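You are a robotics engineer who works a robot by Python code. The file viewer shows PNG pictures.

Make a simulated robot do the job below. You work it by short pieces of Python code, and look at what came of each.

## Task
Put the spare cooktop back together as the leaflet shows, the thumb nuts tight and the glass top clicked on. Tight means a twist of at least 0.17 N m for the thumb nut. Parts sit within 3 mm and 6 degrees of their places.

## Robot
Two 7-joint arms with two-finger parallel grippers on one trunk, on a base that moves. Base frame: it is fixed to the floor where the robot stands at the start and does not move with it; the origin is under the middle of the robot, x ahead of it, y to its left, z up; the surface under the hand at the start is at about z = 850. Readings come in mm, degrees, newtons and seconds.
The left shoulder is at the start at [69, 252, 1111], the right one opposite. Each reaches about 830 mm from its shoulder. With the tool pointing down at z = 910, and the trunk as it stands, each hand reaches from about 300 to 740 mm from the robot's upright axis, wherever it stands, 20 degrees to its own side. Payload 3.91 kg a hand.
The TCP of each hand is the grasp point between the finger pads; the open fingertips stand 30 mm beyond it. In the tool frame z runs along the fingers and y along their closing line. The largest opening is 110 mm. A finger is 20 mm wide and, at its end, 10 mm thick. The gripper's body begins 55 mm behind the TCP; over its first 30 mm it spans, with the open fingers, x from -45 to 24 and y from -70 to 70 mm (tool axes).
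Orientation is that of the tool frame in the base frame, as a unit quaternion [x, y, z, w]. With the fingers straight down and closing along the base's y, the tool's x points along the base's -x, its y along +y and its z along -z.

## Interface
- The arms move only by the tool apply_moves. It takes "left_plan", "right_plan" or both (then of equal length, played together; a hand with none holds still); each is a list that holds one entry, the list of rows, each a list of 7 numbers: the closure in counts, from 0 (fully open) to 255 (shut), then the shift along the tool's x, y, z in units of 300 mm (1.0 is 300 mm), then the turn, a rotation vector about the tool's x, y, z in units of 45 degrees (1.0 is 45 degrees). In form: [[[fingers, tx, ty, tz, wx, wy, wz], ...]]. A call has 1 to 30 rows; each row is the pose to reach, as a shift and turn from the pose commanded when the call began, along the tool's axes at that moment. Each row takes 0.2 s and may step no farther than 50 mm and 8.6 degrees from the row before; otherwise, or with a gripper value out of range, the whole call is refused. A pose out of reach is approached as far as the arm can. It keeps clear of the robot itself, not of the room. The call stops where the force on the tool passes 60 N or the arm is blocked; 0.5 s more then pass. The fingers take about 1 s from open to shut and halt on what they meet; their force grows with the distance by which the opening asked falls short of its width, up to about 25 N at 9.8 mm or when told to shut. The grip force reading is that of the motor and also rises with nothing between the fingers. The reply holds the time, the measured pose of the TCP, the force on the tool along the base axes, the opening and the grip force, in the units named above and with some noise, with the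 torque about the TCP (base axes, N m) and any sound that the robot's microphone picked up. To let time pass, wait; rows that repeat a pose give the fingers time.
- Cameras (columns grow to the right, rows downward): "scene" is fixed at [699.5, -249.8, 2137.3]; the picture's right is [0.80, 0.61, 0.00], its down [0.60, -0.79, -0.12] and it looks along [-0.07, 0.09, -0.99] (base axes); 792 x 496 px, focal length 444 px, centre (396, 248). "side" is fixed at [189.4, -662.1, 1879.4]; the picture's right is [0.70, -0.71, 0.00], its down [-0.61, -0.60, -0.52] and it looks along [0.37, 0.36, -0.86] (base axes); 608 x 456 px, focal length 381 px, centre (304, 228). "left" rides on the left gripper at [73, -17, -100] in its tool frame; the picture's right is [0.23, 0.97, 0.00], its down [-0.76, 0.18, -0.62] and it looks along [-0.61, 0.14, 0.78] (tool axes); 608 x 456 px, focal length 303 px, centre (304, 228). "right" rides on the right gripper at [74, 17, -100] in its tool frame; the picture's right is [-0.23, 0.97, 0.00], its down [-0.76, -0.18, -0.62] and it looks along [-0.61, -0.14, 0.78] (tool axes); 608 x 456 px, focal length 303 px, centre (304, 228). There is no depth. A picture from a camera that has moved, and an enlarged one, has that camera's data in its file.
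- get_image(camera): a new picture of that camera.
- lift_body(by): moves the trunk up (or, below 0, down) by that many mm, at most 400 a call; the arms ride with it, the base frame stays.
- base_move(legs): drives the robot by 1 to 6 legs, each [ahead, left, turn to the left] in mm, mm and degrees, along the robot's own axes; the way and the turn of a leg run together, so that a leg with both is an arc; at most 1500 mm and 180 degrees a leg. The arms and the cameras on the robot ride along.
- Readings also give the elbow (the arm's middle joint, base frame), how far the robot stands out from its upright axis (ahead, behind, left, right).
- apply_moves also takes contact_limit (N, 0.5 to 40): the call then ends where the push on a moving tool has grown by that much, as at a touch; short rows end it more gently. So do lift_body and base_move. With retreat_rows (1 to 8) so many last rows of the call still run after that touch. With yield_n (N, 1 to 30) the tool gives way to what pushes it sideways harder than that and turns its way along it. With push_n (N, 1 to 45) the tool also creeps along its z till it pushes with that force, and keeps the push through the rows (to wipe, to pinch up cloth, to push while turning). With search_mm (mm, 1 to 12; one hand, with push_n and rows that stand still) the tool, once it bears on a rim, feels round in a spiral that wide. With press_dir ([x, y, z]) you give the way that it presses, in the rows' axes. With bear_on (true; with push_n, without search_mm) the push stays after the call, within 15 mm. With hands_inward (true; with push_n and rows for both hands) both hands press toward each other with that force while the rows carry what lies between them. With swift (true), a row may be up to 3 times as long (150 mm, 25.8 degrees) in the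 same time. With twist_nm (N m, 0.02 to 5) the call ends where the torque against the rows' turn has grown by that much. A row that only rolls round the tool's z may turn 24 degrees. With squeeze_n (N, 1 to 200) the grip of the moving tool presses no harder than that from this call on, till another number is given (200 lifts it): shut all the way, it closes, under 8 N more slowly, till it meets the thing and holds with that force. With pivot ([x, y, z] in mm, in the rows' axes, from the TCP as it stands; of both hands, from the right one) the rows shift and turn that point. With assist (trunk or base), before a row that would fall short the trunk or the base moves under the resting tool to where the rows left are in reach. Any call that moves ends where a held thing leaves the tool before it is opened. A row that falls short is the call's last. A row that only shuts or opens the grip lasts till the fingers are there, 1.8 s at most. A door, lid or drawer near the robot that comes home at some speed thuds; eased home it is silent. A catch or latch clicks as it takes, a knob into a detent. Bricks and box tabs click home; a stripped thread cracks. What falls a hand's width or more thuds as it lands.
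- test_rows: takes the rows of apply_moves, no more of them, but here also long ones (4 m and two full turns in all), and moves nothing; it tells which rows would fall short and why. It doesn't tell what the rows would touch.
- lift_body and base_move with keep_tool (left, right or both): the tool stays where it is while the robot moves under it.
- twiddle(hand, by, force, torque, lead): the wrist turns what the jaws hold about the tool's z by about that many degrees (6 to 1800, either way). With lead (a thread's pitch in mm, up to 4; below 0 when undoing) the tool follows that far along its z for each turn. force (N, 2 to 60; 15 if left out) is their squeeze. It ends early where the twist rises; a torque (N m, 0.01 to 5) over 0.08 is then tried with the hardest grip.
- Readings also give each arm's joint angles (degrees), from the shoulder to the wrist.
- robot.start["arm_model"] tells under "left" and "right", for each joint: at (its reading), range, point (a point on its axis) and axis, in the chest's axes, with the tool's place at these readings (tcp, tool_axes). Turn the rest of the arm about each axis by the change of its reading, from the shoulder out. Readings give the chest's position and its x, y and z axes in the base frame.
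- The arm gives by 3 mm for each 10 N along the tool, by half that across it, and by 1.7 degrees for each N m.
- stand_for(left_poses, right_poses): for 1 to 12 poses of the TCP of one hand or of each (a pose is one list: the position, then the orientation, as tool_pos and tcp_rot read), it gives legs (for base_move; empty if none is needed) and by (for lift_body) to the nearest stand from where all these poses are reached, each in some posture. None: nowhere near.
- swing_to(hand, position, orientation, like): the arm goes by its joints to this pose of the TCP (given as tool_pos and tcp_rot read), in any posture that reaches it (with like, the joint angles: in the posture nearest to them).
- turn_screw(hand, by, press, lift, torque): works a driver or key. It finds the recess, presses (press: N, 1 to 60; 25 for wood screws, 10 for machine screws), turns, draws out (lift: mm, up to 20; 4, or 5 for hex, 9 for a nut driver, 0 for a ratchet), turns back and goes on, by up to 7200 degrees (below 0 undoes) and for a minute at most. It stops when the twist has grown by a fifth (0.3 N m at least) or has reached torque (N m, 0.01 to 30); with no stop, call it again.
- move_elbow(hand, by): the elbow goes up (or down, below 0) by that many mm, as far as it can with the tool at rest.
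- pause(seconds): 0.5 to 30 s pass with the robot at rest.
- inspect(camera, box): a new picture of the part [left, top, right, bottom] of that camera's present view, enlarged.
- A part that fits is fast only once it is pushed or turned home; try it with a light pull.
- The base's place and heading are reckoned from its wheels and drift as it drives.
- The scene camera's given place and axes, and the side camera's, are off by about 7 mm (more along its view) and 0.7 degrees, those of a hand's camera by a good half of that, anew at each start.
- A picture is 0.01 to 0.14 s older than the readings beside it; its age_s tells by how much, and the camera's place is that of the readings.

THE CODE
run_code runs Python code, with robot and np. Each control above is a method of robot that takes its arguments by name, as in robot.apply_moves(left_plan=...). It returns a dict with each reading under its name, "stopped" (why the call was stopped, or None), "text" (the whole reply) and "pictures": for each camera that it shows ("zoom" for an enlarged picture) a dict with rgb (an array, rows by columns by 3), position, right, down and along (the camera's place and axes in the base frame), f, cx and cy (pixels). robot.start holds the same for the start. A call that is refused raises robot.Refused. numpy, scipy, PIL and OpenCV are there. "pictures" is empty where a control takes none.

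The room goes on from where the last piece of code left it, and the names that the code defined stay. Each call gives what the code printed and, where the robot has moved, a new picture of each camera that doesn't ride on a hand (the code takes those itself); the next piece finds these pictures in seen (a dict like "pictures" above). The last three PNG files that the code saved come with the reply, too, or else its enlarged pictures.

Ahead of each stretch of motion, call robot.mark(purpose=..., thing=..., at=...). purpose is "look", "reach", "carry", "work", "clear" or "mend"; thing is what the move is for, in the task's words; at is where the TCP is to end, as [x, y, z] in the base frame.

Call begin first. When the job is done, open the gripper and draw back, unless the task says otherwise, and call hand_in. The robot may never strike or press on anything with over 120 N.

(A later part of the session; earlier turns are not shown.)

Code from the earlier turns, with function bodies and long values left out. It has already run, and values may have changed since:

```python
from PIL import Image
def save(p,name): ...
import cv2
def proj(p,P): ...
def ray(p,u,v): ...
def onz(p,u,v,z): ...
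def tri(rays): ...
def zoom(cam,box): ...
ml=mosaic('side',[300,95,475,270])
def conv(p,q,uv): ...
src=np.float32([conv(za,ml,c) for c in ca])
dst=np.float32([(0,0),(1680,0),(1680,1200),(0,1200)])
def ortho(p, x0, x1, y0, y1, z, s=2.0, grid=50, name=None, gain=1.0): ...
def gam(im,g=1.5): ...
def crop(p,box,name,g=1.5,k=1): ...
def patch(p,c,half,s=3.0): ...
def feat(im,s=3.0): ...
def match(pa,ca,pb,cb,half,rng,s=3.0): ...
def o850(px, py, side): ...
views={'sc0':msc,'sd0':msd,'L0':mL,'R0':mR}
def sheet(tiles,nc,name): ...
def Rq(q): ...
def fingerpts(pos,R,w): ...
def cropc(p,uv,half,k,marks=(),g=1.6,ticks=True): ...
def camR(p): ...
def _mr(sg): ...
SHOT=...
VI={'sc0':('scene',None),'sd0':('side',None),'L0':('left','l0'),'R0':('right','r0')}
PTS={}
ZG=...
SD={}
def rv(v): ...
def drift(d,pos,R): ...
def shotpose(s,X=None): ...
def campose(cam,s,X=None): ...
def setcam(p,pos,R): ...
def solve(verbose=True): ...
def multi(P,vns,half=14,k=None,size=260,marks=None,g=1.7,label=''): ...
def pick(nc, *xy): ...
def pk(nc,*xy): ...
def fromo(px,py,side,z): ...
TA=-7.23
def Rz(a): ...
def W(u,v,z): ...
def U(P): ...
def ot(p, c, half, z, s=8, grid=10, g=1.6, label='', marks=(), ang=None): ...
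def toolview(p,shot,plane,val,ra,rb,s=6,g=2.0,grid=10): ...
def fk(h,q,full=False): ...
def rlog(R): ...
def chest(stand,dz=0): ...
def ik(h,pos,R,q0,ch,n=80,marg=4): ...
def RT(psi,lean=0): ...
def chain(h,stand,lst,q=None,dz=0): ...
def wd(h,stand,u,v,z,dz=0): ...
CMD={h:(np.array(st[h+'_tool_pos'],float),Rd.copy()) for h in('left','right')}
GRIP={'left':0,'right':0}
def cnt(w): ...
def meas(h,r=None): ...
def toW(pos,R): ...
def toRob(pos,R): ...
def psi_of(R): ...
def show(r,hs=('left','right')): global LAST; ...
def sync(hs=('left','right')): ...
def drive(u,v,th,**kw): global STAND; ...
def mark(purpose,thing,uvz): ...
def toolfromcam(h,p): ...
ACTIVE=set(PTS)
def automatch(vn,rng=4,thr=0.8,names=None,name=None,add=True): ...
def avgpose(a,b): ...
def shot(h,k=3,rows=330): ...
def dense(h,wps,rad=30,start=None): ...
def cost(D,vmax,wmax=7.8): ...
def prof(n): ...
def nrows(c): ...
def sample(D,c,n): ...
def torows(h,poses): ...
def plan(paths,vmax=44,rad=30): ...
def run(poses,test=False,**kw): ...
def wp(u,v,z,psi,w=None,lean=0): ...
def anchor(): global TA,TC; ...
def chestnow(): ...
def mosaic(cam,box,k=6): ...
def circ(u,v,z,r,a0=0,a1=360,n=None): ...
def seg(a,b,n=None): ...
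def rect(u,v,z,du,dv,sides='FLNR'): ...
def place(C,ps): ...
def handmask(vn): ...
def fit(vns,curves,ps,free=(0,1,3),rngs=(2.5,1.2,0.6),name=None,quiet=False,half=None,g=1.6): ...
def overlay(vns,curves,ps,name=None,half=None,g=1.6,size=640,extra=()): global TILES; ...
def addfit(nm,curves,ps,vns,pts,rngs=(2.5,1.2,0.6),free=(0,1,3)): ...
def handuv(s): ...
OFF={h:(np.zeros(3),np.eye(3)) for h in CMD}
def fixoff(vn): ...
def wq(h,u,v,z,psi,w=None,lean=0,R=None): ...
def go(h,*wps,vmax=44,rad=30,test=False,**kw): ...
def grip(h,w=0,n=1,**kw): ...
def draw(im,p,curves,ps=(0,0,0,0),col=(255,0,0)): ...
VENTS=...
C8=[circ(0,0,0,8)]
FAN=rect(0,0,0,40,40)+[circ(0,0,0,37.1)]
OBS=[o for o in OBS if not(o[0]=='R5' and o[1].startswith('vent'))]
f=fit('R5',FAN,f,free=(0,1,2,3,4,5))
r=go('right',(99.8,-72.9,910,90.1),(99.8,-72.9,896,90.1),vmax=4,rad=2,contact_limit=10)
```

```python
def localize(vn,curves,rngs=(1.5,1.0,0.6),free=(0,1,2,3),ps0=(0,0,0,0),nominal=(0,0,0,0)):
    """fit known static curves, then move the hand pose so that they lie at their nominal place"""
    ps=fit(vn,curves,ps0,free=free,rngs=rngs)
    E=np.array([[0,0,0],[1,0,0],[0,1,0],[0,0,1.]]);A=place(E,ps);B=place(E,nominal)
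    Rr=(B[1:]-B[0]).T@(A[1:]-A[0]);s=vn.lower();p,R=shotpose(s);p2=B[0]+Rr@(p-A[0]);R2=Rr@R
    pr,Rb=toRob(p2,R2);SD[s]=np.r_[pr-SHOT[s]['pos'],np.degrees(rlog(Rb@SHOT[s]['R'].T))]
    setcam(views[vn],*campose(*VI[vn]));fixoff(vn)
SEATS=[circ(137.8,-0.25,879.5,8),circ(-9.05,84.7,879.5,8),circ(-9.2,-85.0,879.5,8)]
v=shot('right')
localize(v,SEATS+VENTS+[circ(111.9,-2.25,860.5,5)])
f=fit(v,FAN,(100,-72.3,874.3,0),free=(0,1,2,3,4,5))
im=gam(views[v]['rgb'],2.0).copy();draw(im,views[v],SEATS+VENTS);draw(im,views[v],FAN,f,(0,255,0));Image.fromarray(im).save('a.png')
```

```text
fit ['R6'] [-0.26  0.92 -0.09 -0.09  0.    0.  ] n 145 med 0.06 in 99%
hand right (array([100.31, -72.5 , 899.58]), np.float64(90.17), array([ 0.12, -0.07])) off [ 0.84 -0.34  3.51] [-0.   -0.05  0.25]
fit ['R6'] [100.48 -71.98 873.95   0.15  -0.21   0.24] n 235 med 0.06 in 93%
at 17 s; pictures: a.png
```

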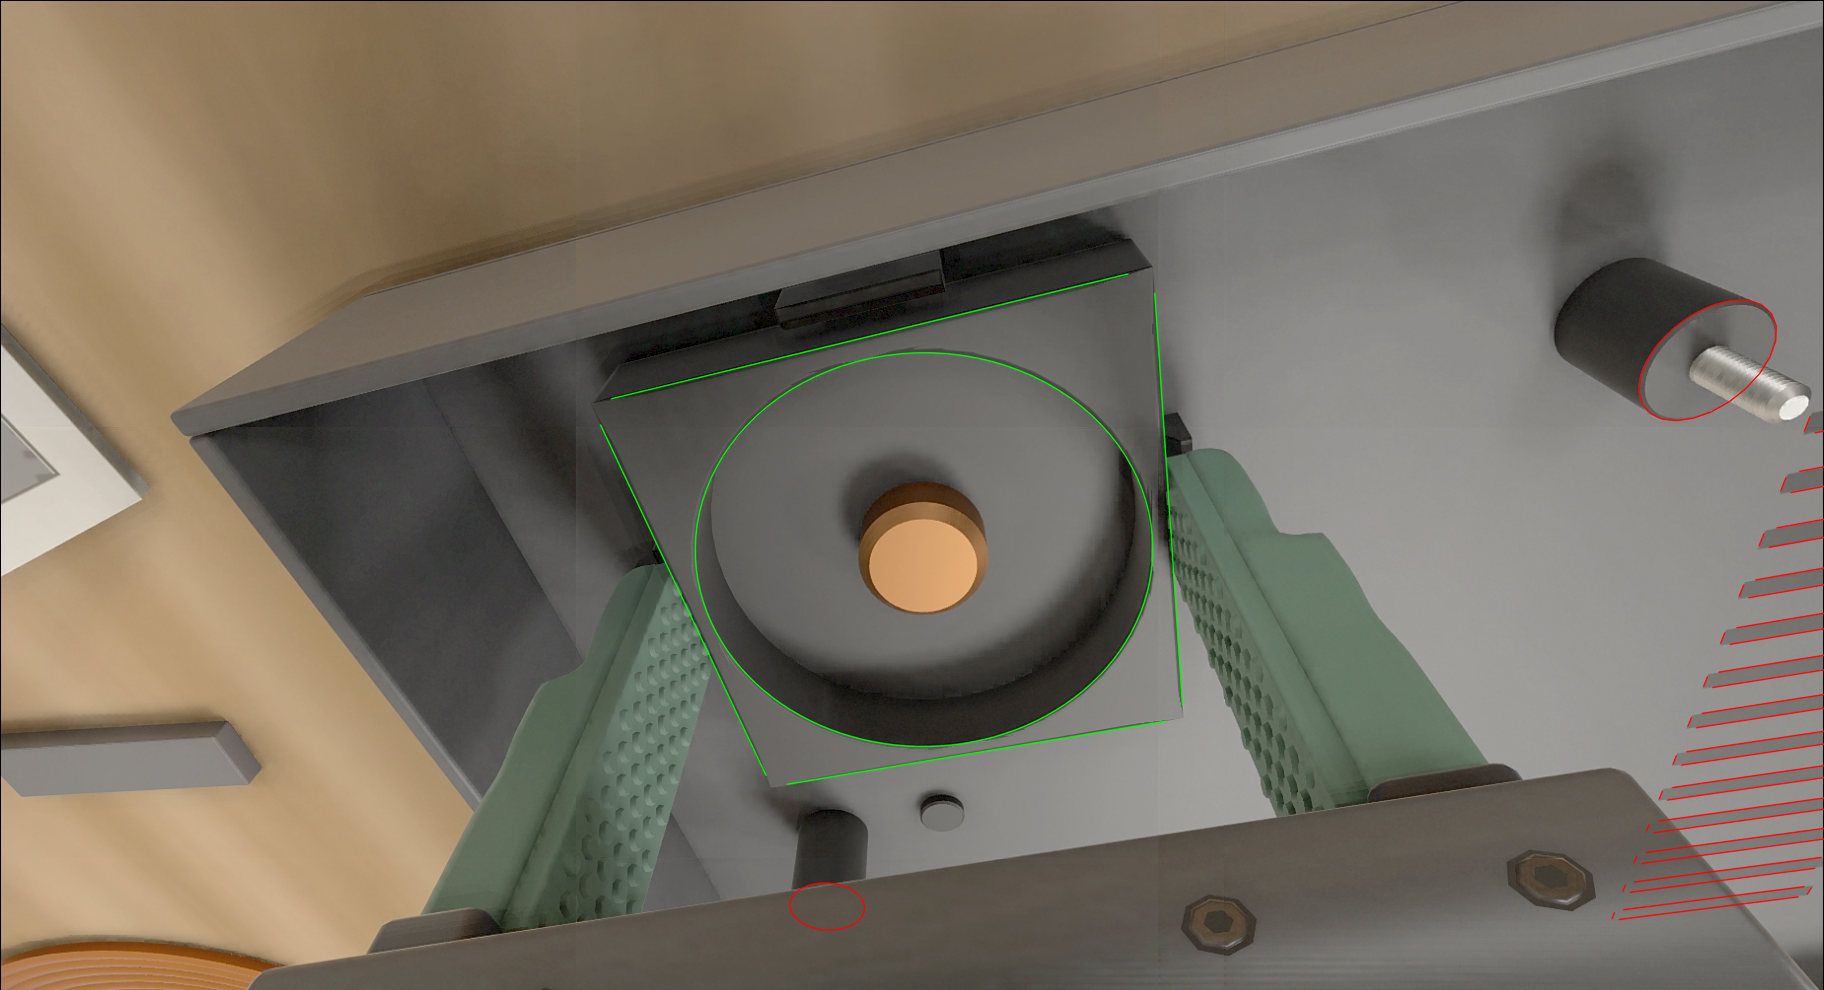

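```python
ACTIVE-= {'grille','motor'}
OFF['right']=(Rz(TA)@np.array([0.4,-0.5,-0.1]),OFF['right'][1])
def release(h,w,up=0,n=2):
    p,R=CMD[h];p=p+[0,0,up]
    return [(p,R,GRIP[h])]*(1 if up else 0)+[(p,R,cnt(w))]*n
def leave(h,w,up,*wps,vmax=44,rad=30,other=None,n=2):
    pre=release(h,w,up,n);keep=(CMD[h],GRIP[h]);CMD[h]=pre[-1][:2];GRIP[h]=pre[-1][2]
    paths={h:[wq(h,*x) for x in wps]}
    if other: paths[other[0]]=[wq(other[0],*x) for x in other[1]]
    P=plan(paths,vmax,rad);CMD[h],GRIP[h]=keep
    P[h]=pre+P[h]
    if other: P[other[0]]=[(*CMD[other[0]],GRIP[other[0]])]*len(pre)+P[other[0]]
    return run(P)
mark('reach','impeller',(246,-616,888))
r=leave('right',88,3.3,(100,-72.7,975,90,88),(150,-520,975,20,50),(246,-616,960,0,42),(246,-616,930,0,42),rad=35)
v=shot('right');Image.fromarray(gam(views[v]['rgb'],1.3)).save('a.png')
T=[ot(x,(246,-616),40,863,s=8,g=1.2) for x in('sc0',v)];sheet(T,2,'b.png')
```

```text
t 21.9 stopped: None ["right joints allow a turn about the tool's z of: [160.0, -170.0]"]
 r uvz [ 245.  -614.2  930.2] psi -0.2 tilt [-0.2 -0.1] m-c [-0.4  1.4  0.1] [-0.1  0.2  0.1] w 42.5 gf 0.1 F [0.6, -1.1, -0.4] T [-0.02, 0.02, 0.0] q [129, 62, -104, 57, 97, -88, 4]
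at 22 s; pictures: scene, side, a.png, b.png
```

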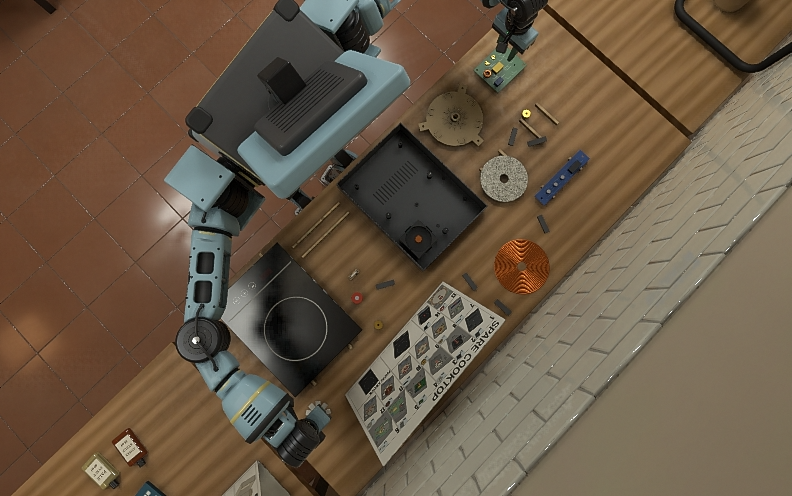

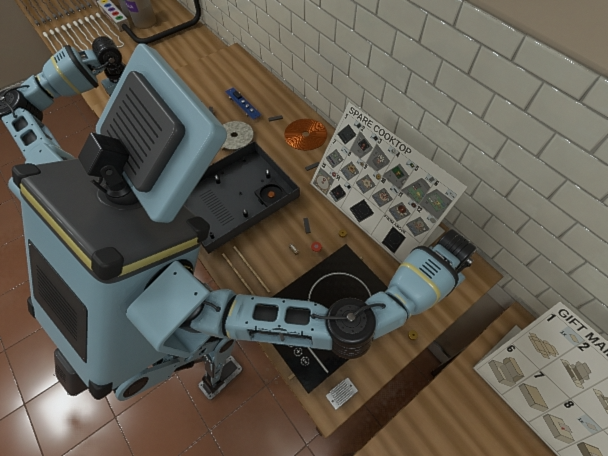

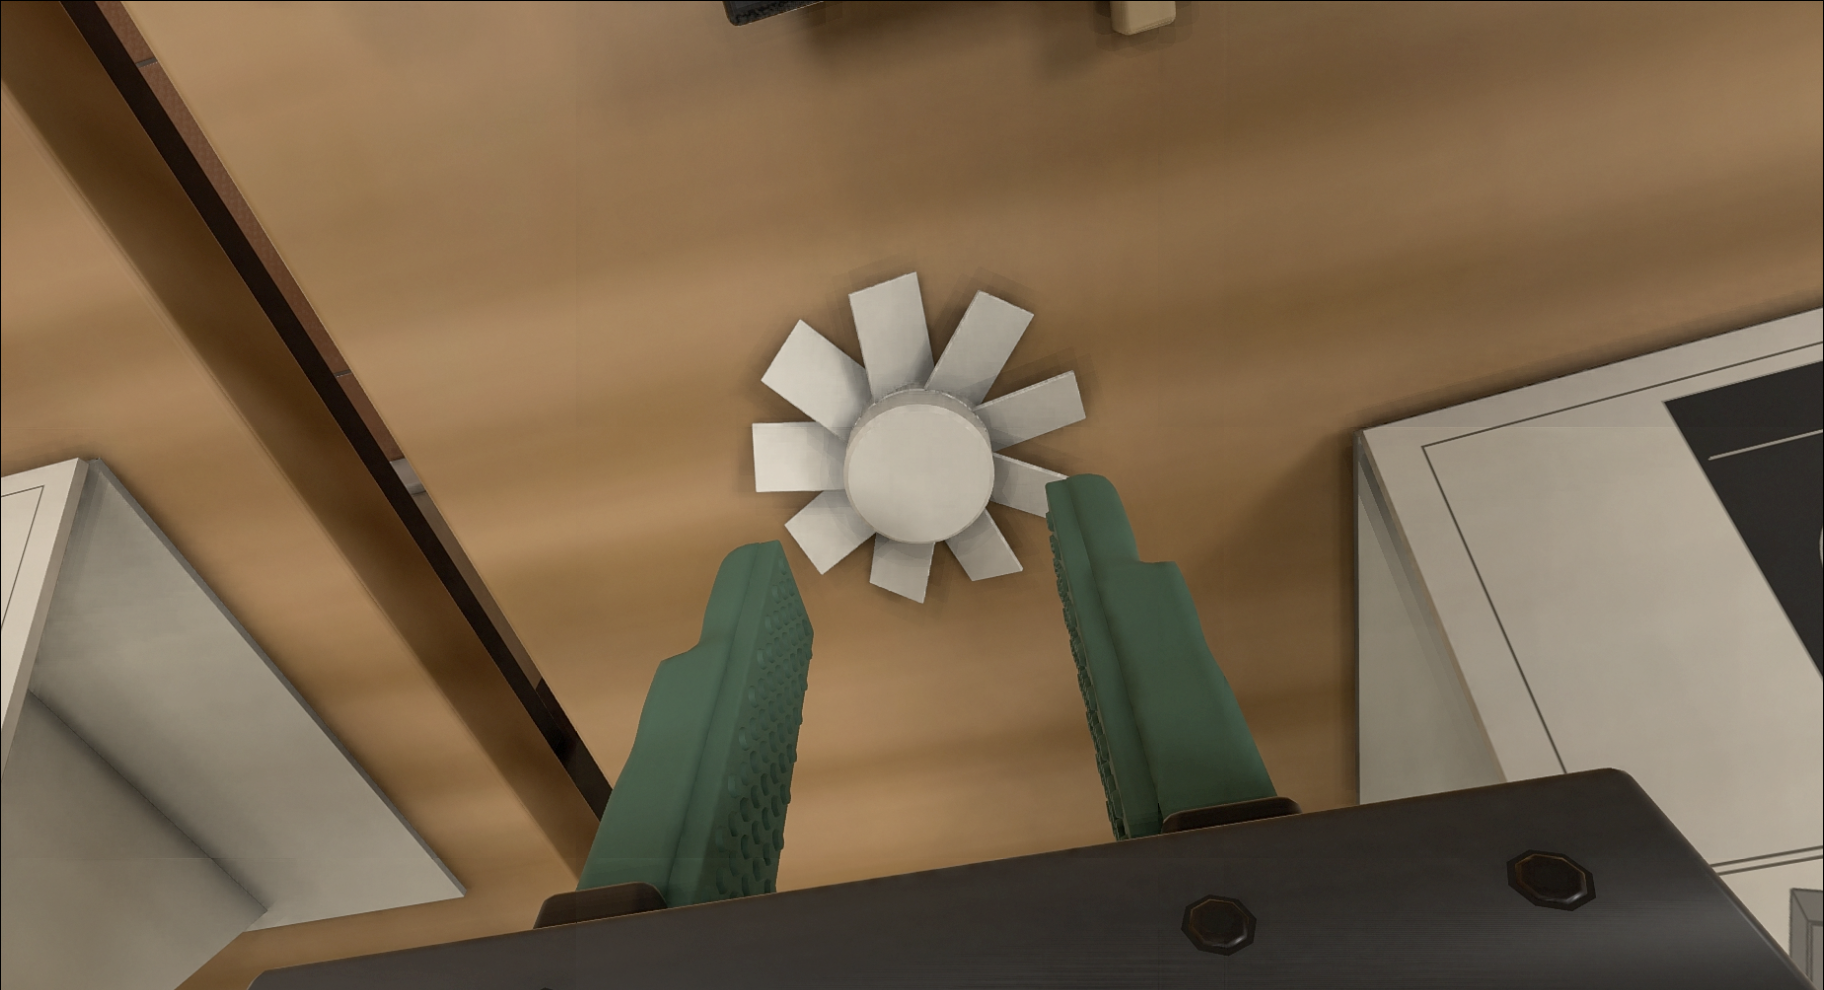

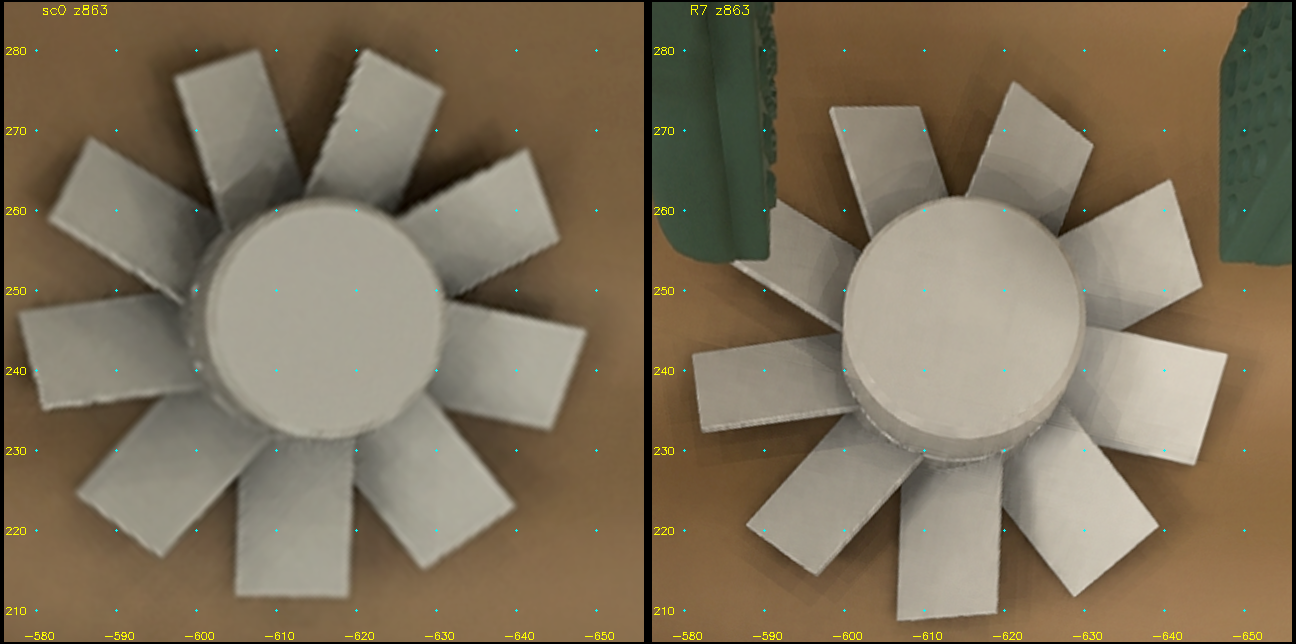

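```python
def lf(x0,y0,x1,y1,k=3,g=1.4):
    Hm=cv2.getPerspectiveTransform(src,np.float32((dst-[x0,y0])*k))
    return gam(cv2.warpPerspective(ml['rgb'],Hm,(int((x1-x0)*k),int((y1-y0)*k)),flags=cv2.INTER_CUBIC),g)
Image.fromarray(lf(300,190,845,475,3)).save('a.png')
Image.fromarray(lf(1100,190,1655,475,3)).save('b.png')
Image.fromarray(lf(30,550,570,820,3)).save('c.png')
IMP=[circ(0,0,0,15)]
f=fit(['sc0','sd0'],[circ(0,0,0,14.5)],(246,-616,863),free=(0,1,2))
fi=fit('R7',[circ(0,0,0,15,-110,110)],(246.5,-615,f[2]-0.7),free=(0,1));fixoff('R7')
```

```text
fit ['sc0', 'sd0'] [ 246.38 -615.68  863.27    0.      0.      0.  ] n 82 med 0.30 in 56%
fit ['R7'] [ 246.79 -614.94  862.57    0.      0.      0.  ] n 25 med 0.07 in 92%
hand right (array([ 244.75, -613.8 ,  929.89]), np.float64(-0.18), array([-0.21, -0.14])) off [-0.85  1.7  -0.21] [-0.14  0.17  0.07]
at 22 s; pictures: a.png, b.png, c.png
```

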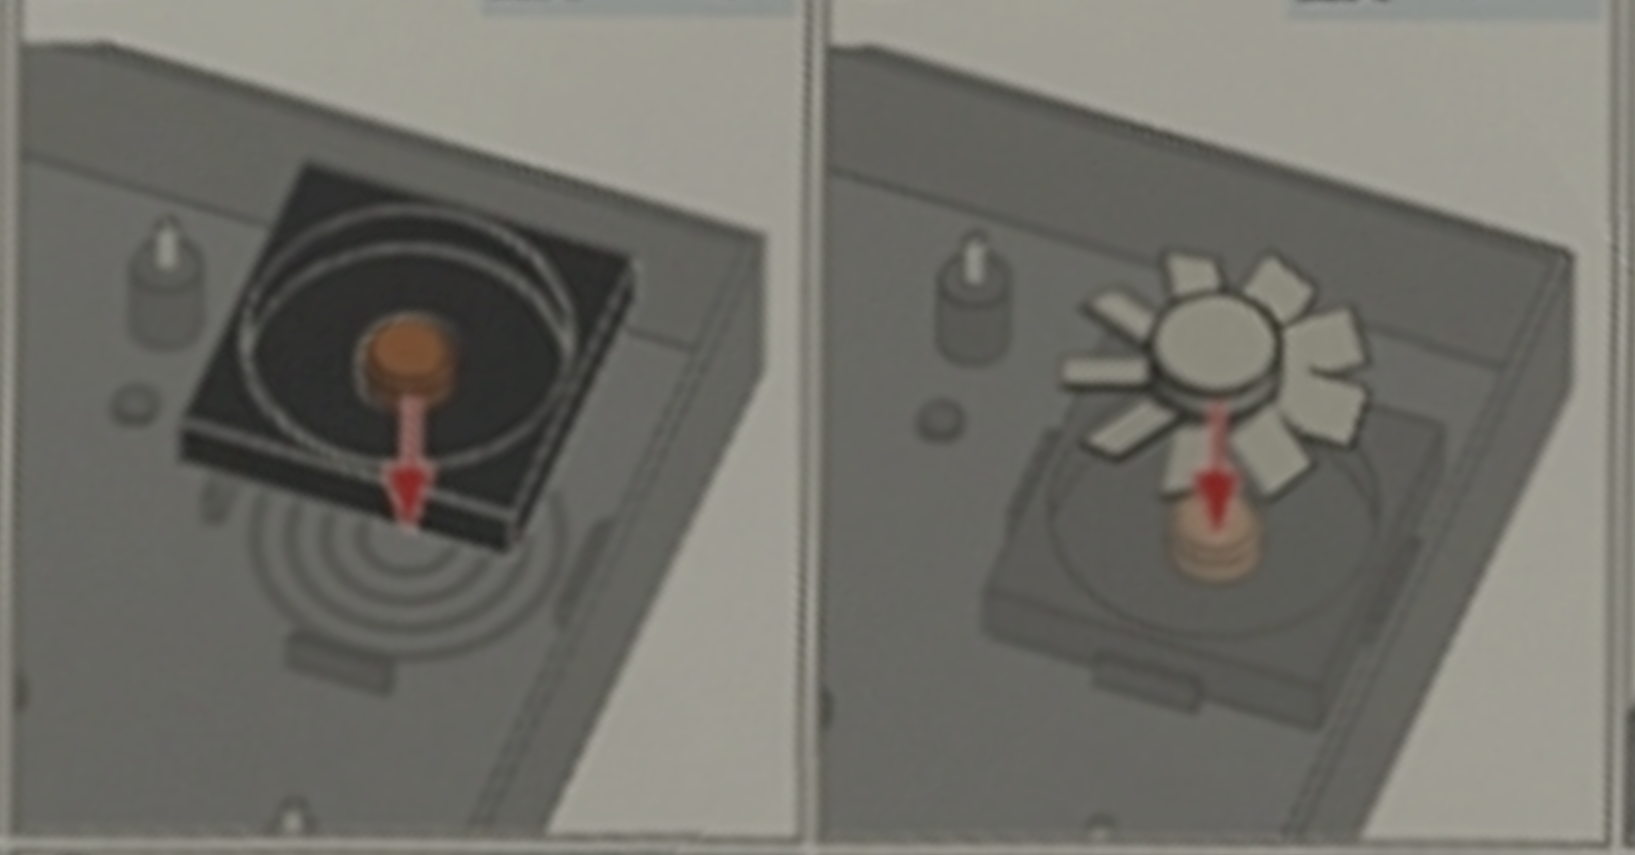

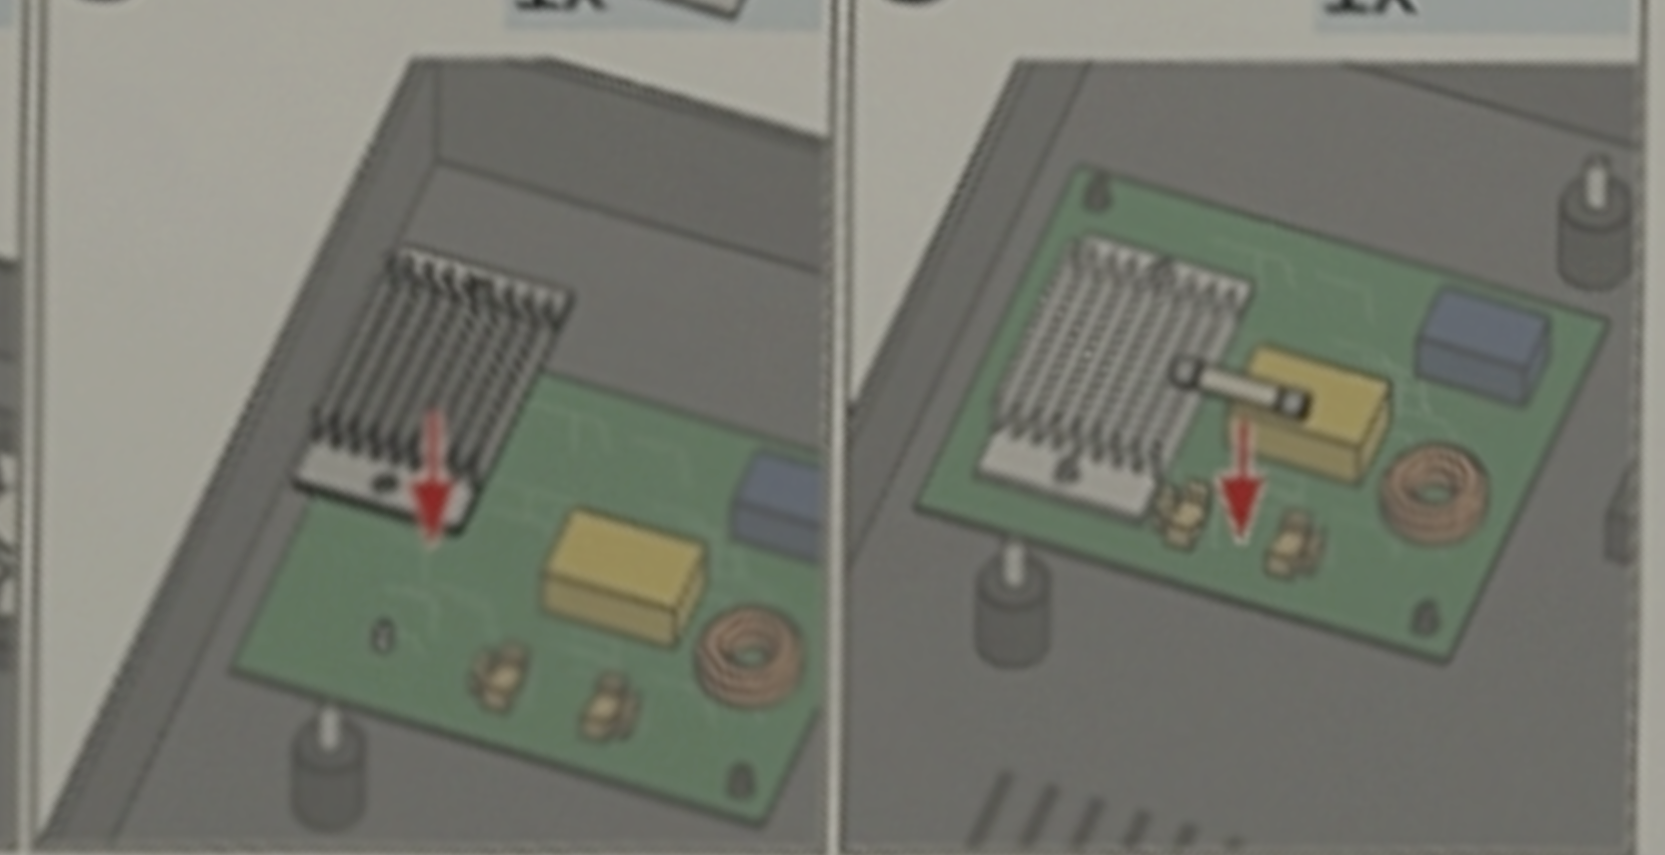

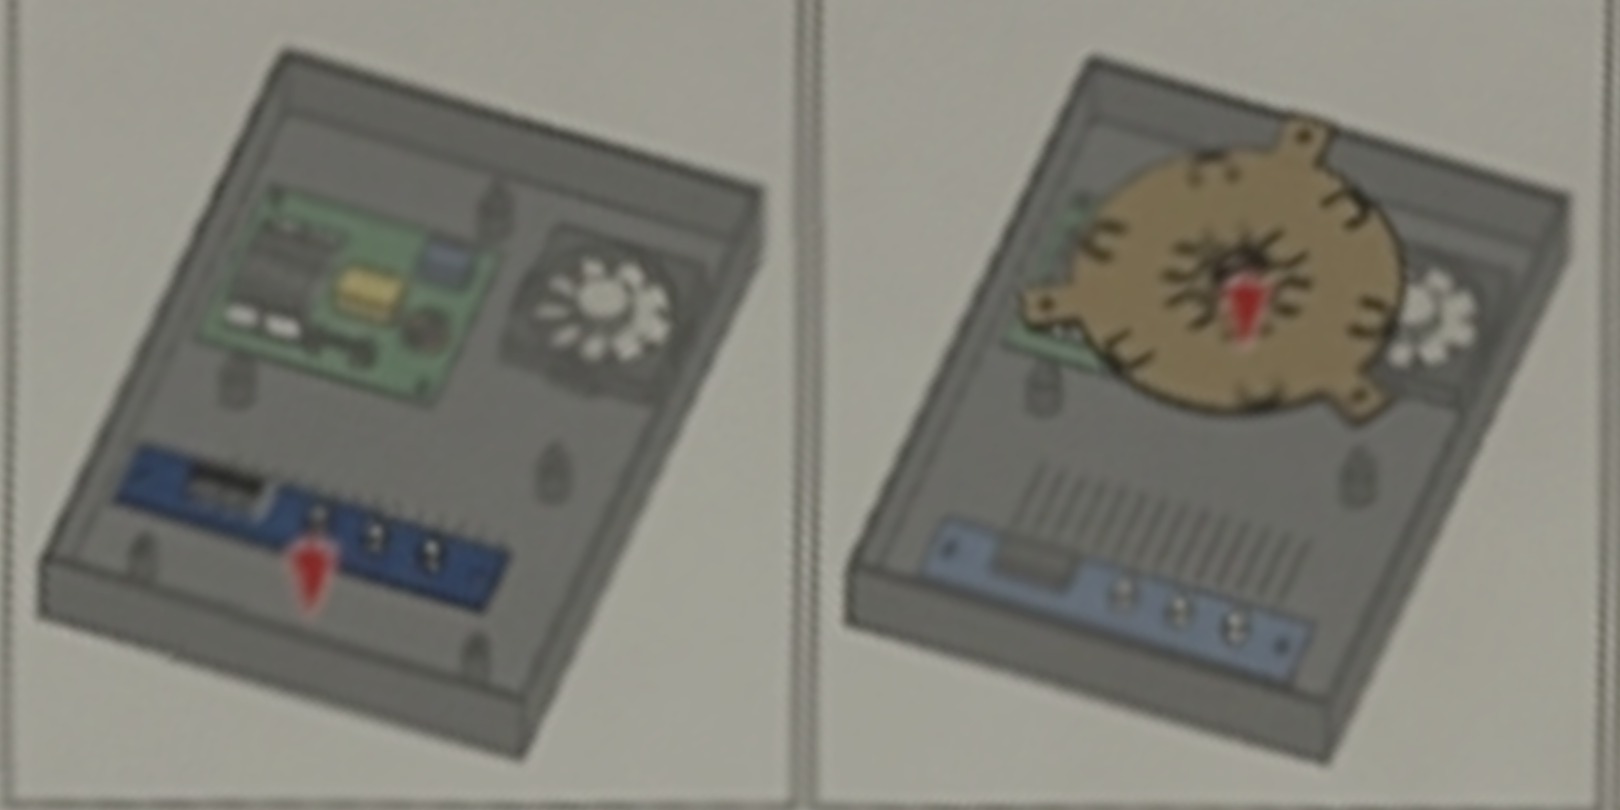

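```python
mark('reach','impeller',(246.8,-615,887.6))
r=go('right',(246.8,-615,905,0,38),(246.8,-615,887.6,0,38),vmax=18,rad=10)
r=grip('right',0)
assert 26<r['right_width']<32
ACTIVE-={'imp'}
OFF['right']=(Rz(TA)@np.array([0.4,-0.5,-0.1]),rv(np.radians([0.06,0.07,0.18])))
mark('carry','impeller',(100.4,-72,900))
r=go('right',(246.8,-615,930,0),(160,-560,968,2),(100.4,-72,968,12),(100.4,-72,916,12),rad=35)
v=shot('right');Image.fromarray(gam(views[v]['rgb'],1.6)).save('a.png')
```

```text
t 23.4 stopped: None ["right joints allow a turn about the tool's z of: [170.0, -170.0]"]
 r uvz [ 248.1 -616.2  887.2] psi -0.2 tilt [0.2 0.1] m-c [ 0.5  0.4 -0.6] [-0.  -0.1 -0.1] w 38.2 gf 0.0 F [-0.1, 0.7, 0.1] T [0.03, -0.02, -0.04] q [124, 62, -103, 55, 97, -83, 3]
t 24.0 stopped: None ["right joints allow a turn about the tool's z of: [170.0, -170.0]"]
 r uvz [ 248.2 -616.2  887.1] psi -0.0 tilt [0.2 0.1] m-c [ 0.6  0.4 -0.7] [-0.  -0.1  0. ] w 28.7 gf 25.2 F [0.1, 0.2, -0.1] T [-0.02, 0.02, -0.02] q [124, 62, -103, 55, 97, -83, 3]
t 28.0 stopped: None ["right joints allow a turn about the tool's z of: [100.0, -240.0]"]
 r uvz [100.6 -69.9 916.5] psi 11.8 tilt [ 0.2 -0.1] m-c [0.8 1.6 0.4] [-0.  -0.2 -0.1] w 28.7 gf 24.8 F [-0.8, 1.0, -0.6] T [0.02, 0.03, 0.02] q [126, 17, -100, 93, 96, -82, 73]
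at 28 s; pictures: scene, side, a.png
```

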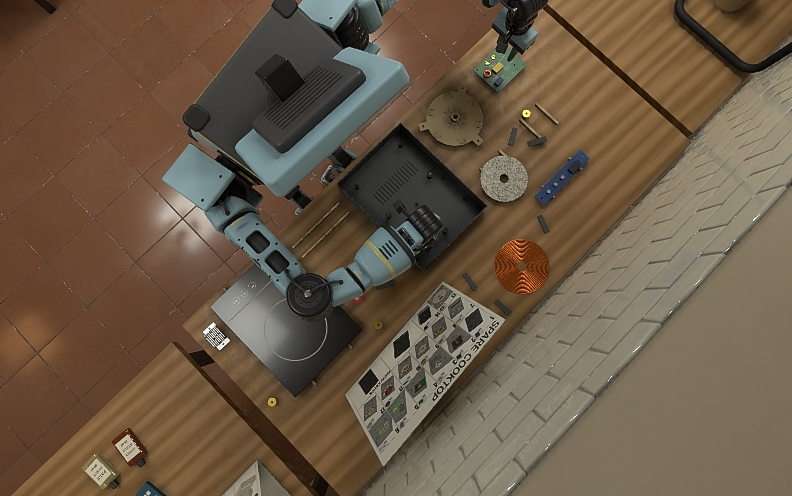

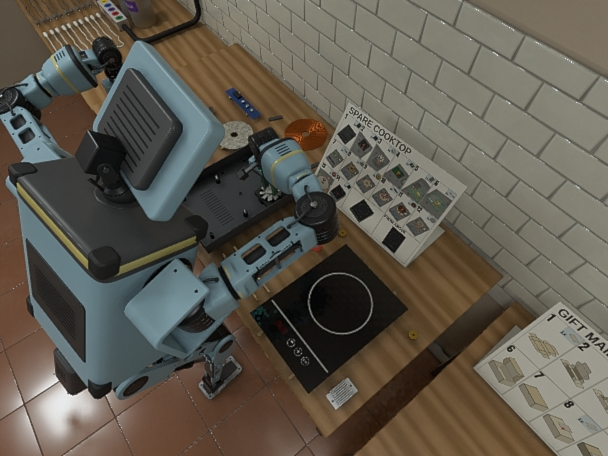

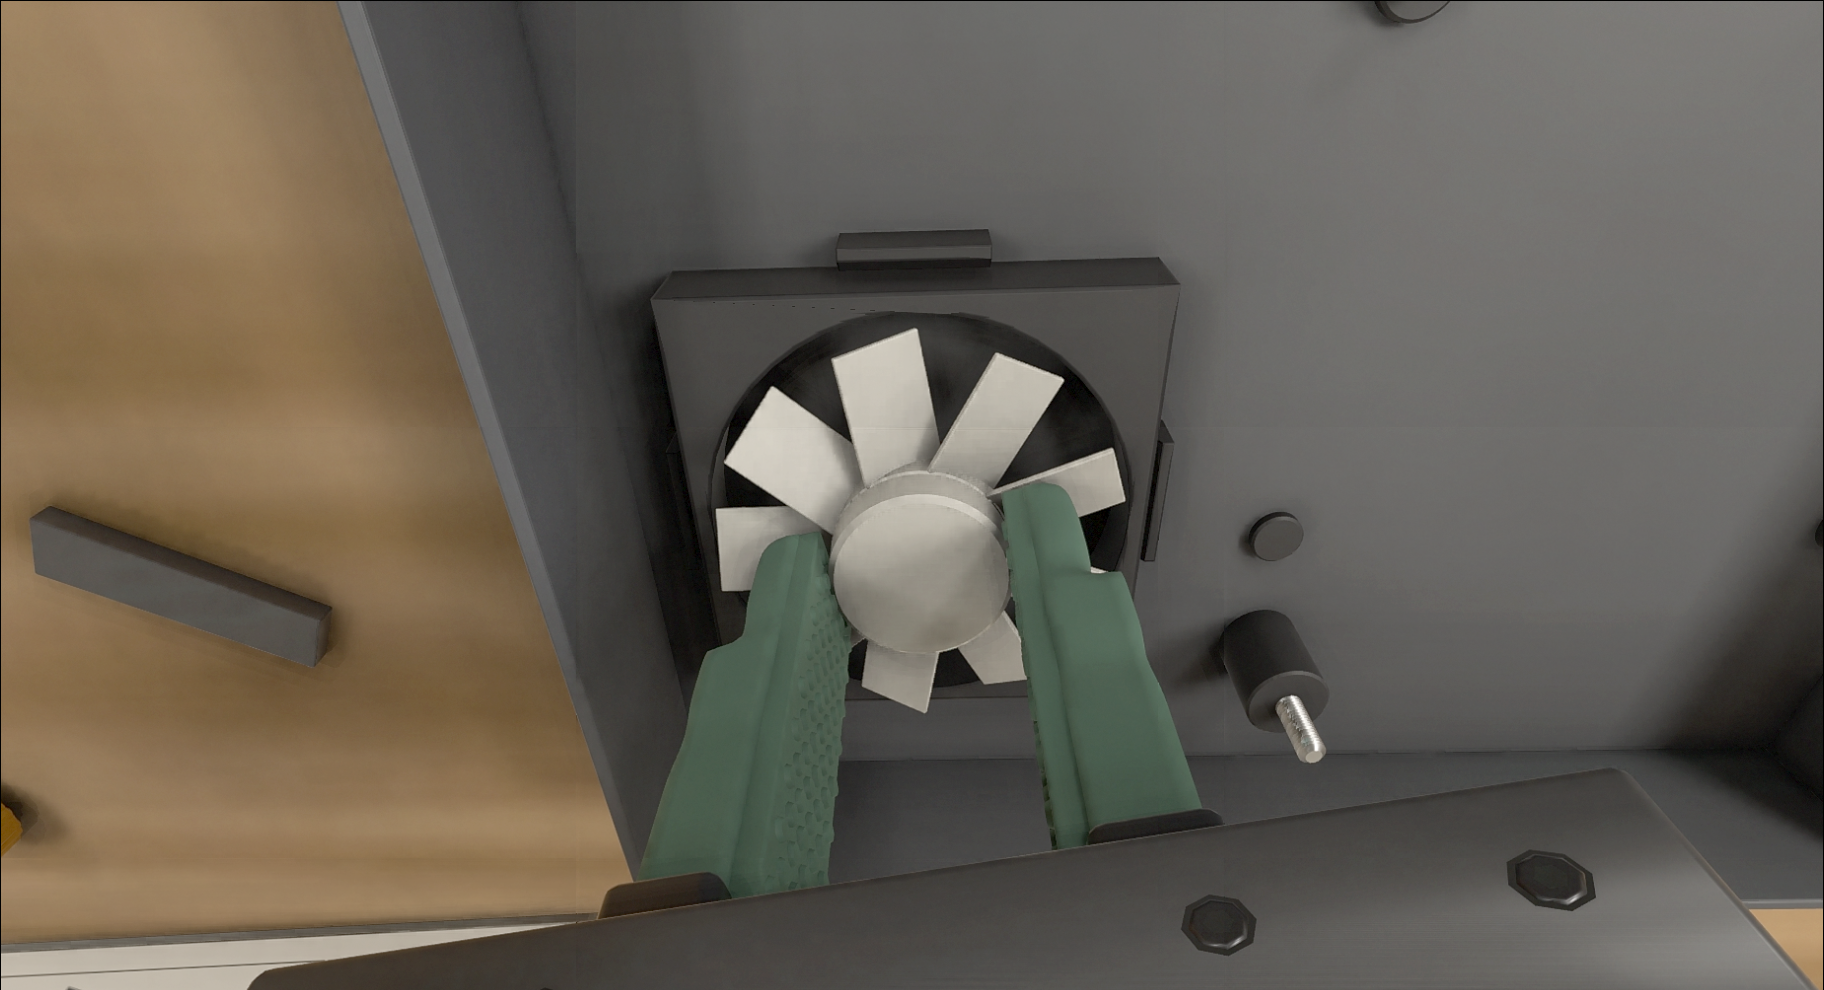

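```python
PADS=[circ(111.9,-2.25,860.5,5),circ(23.9,109.8,860.5,5)]
FANS=rect(100.3,-72.1,874,40,40,'NL')+rect(100.3,-72.1,874,40,40,'R')
localize(v,SEATS+PADS+FANS,free=(0,1,2,3))
ff=fit(v,rect(0,0,0,40,40,'NLR')+[circ(0,0,0,37.1,135,225)],(100.3,-72.1,874,0))
fi=fit(v,[circ(0,0,0,15,-60,60),circ(0,0,0,14.9,120,240)],(100.4,-71,891.3),free=(0,1),rngs=(1.5,.8,.5))
fi2=fit(v,[circ(0,0,0,14.3,120,240),circ(0,0,-0.7,15,-60,60)],(fi[0],fi[1],891.8),free=(0,1),rngs=(.5,.4))
overlay([v],[circ(0,0,0,15),circ(0,0,0,14.2)],fi,'a.png',g=1.0)
im=gam(views[v]['rgb'],2.0).copy();draw(im,views[v],SEATS+PADS);draw(im,views[v],FAN,ff,(0,255,0));Image.fromarray(im[200:900,500:1400]).save('b.png')
```

```text
fit ['R8'] [ 0.42  1.86  0.31 -0.1   0.    0.  ] n 144 med 0.05 in 98%
hand right (array([100.11, -71.55, 916.2 ]), np.float64(11.94), array([ 0.24, -0.05])) off [ 0.11 -0.05  0.1 ] [-0.   -0.17  0.12]
fit ['R8'] [100.29 -72.08 874.     0.13   0.     0.  ] n 114 med 0.05 in 94%
fit ['R8'] [ 99.78 -71.95 891.3    0.     0.     0.  ] n 41 med 0.06 in 93%
fit ['R8'] [100.29 -72.07 891.8    0.     0.     0.  ] n 32 med 0.10 in 100%
at 28 s; pictures: a.png, b.png
```

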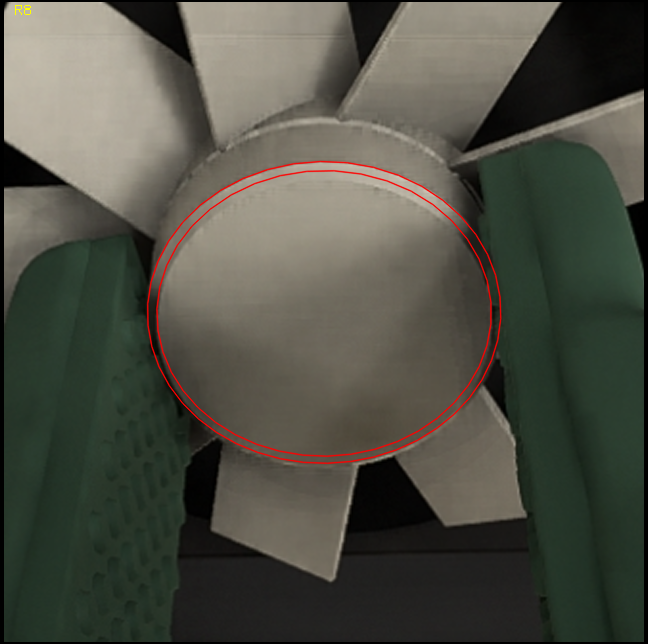

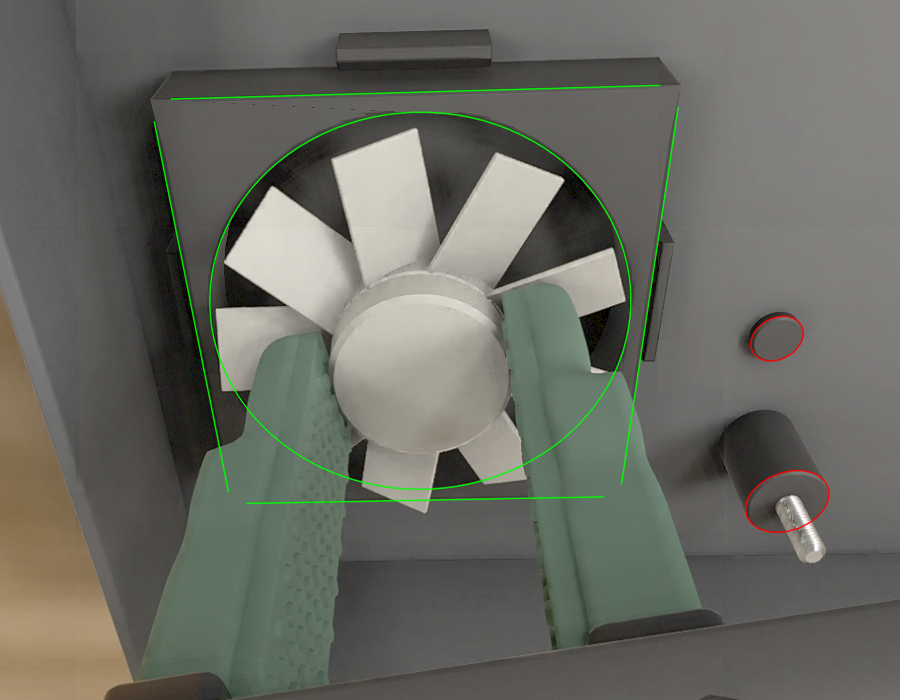

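```python
mark('carry','impeller',(100.4,-71.6,898))
r=go('right',(100.4,-71.6,912,12),(100.4,-71.6,894.5,12),vmax=4,rad=2,contact_limit=10)
v=shot('right');localize(v,SEATS+PADS+FANS)
Image.fromarray(gam(views[v]['rgb'],1.6)).save('a.png')
```

```text
t 30.2 stopped: stopped in row 8 (right hand): the force on the tool changed by as much as was asked; the commanded pose now lies on the row's line, as far along as the tool got ["right joints allow a turn about the tool's z of: [100.0, -240.0]", 'heard: snap', "stopped in row 8 (right hand): the force on the tool changed by as much as was asked; the commanded pose now lies on the row's line, as far along as the tool got"]
 r uvz [100.2 -71.1 899.5] psi 11.8 tilt [-0.2  0.2] m-c [0.  0.4 5.1] [ 0.2 -0.  -0.1] w 28.7 gf 24.9 F [0.2, -0.4, 1.0] T [-0.02, -0.03, -0.01] q [124, 17, -100, 92, 94, -81, 73]
fit ['R9'] [-1.74  0.84 -0.51 -0.09  0.    0.  ] n 138 med 0.06 in 98%
hand right (array([101.44, -71.79, 900.59]), np.float64(11.94), array([-0.13,  0.21])) off [ 1.19 -0.68  1.09] [ 0.21 -0.04  0.06]
at 30 s; pictures: scene, side, a.png
```

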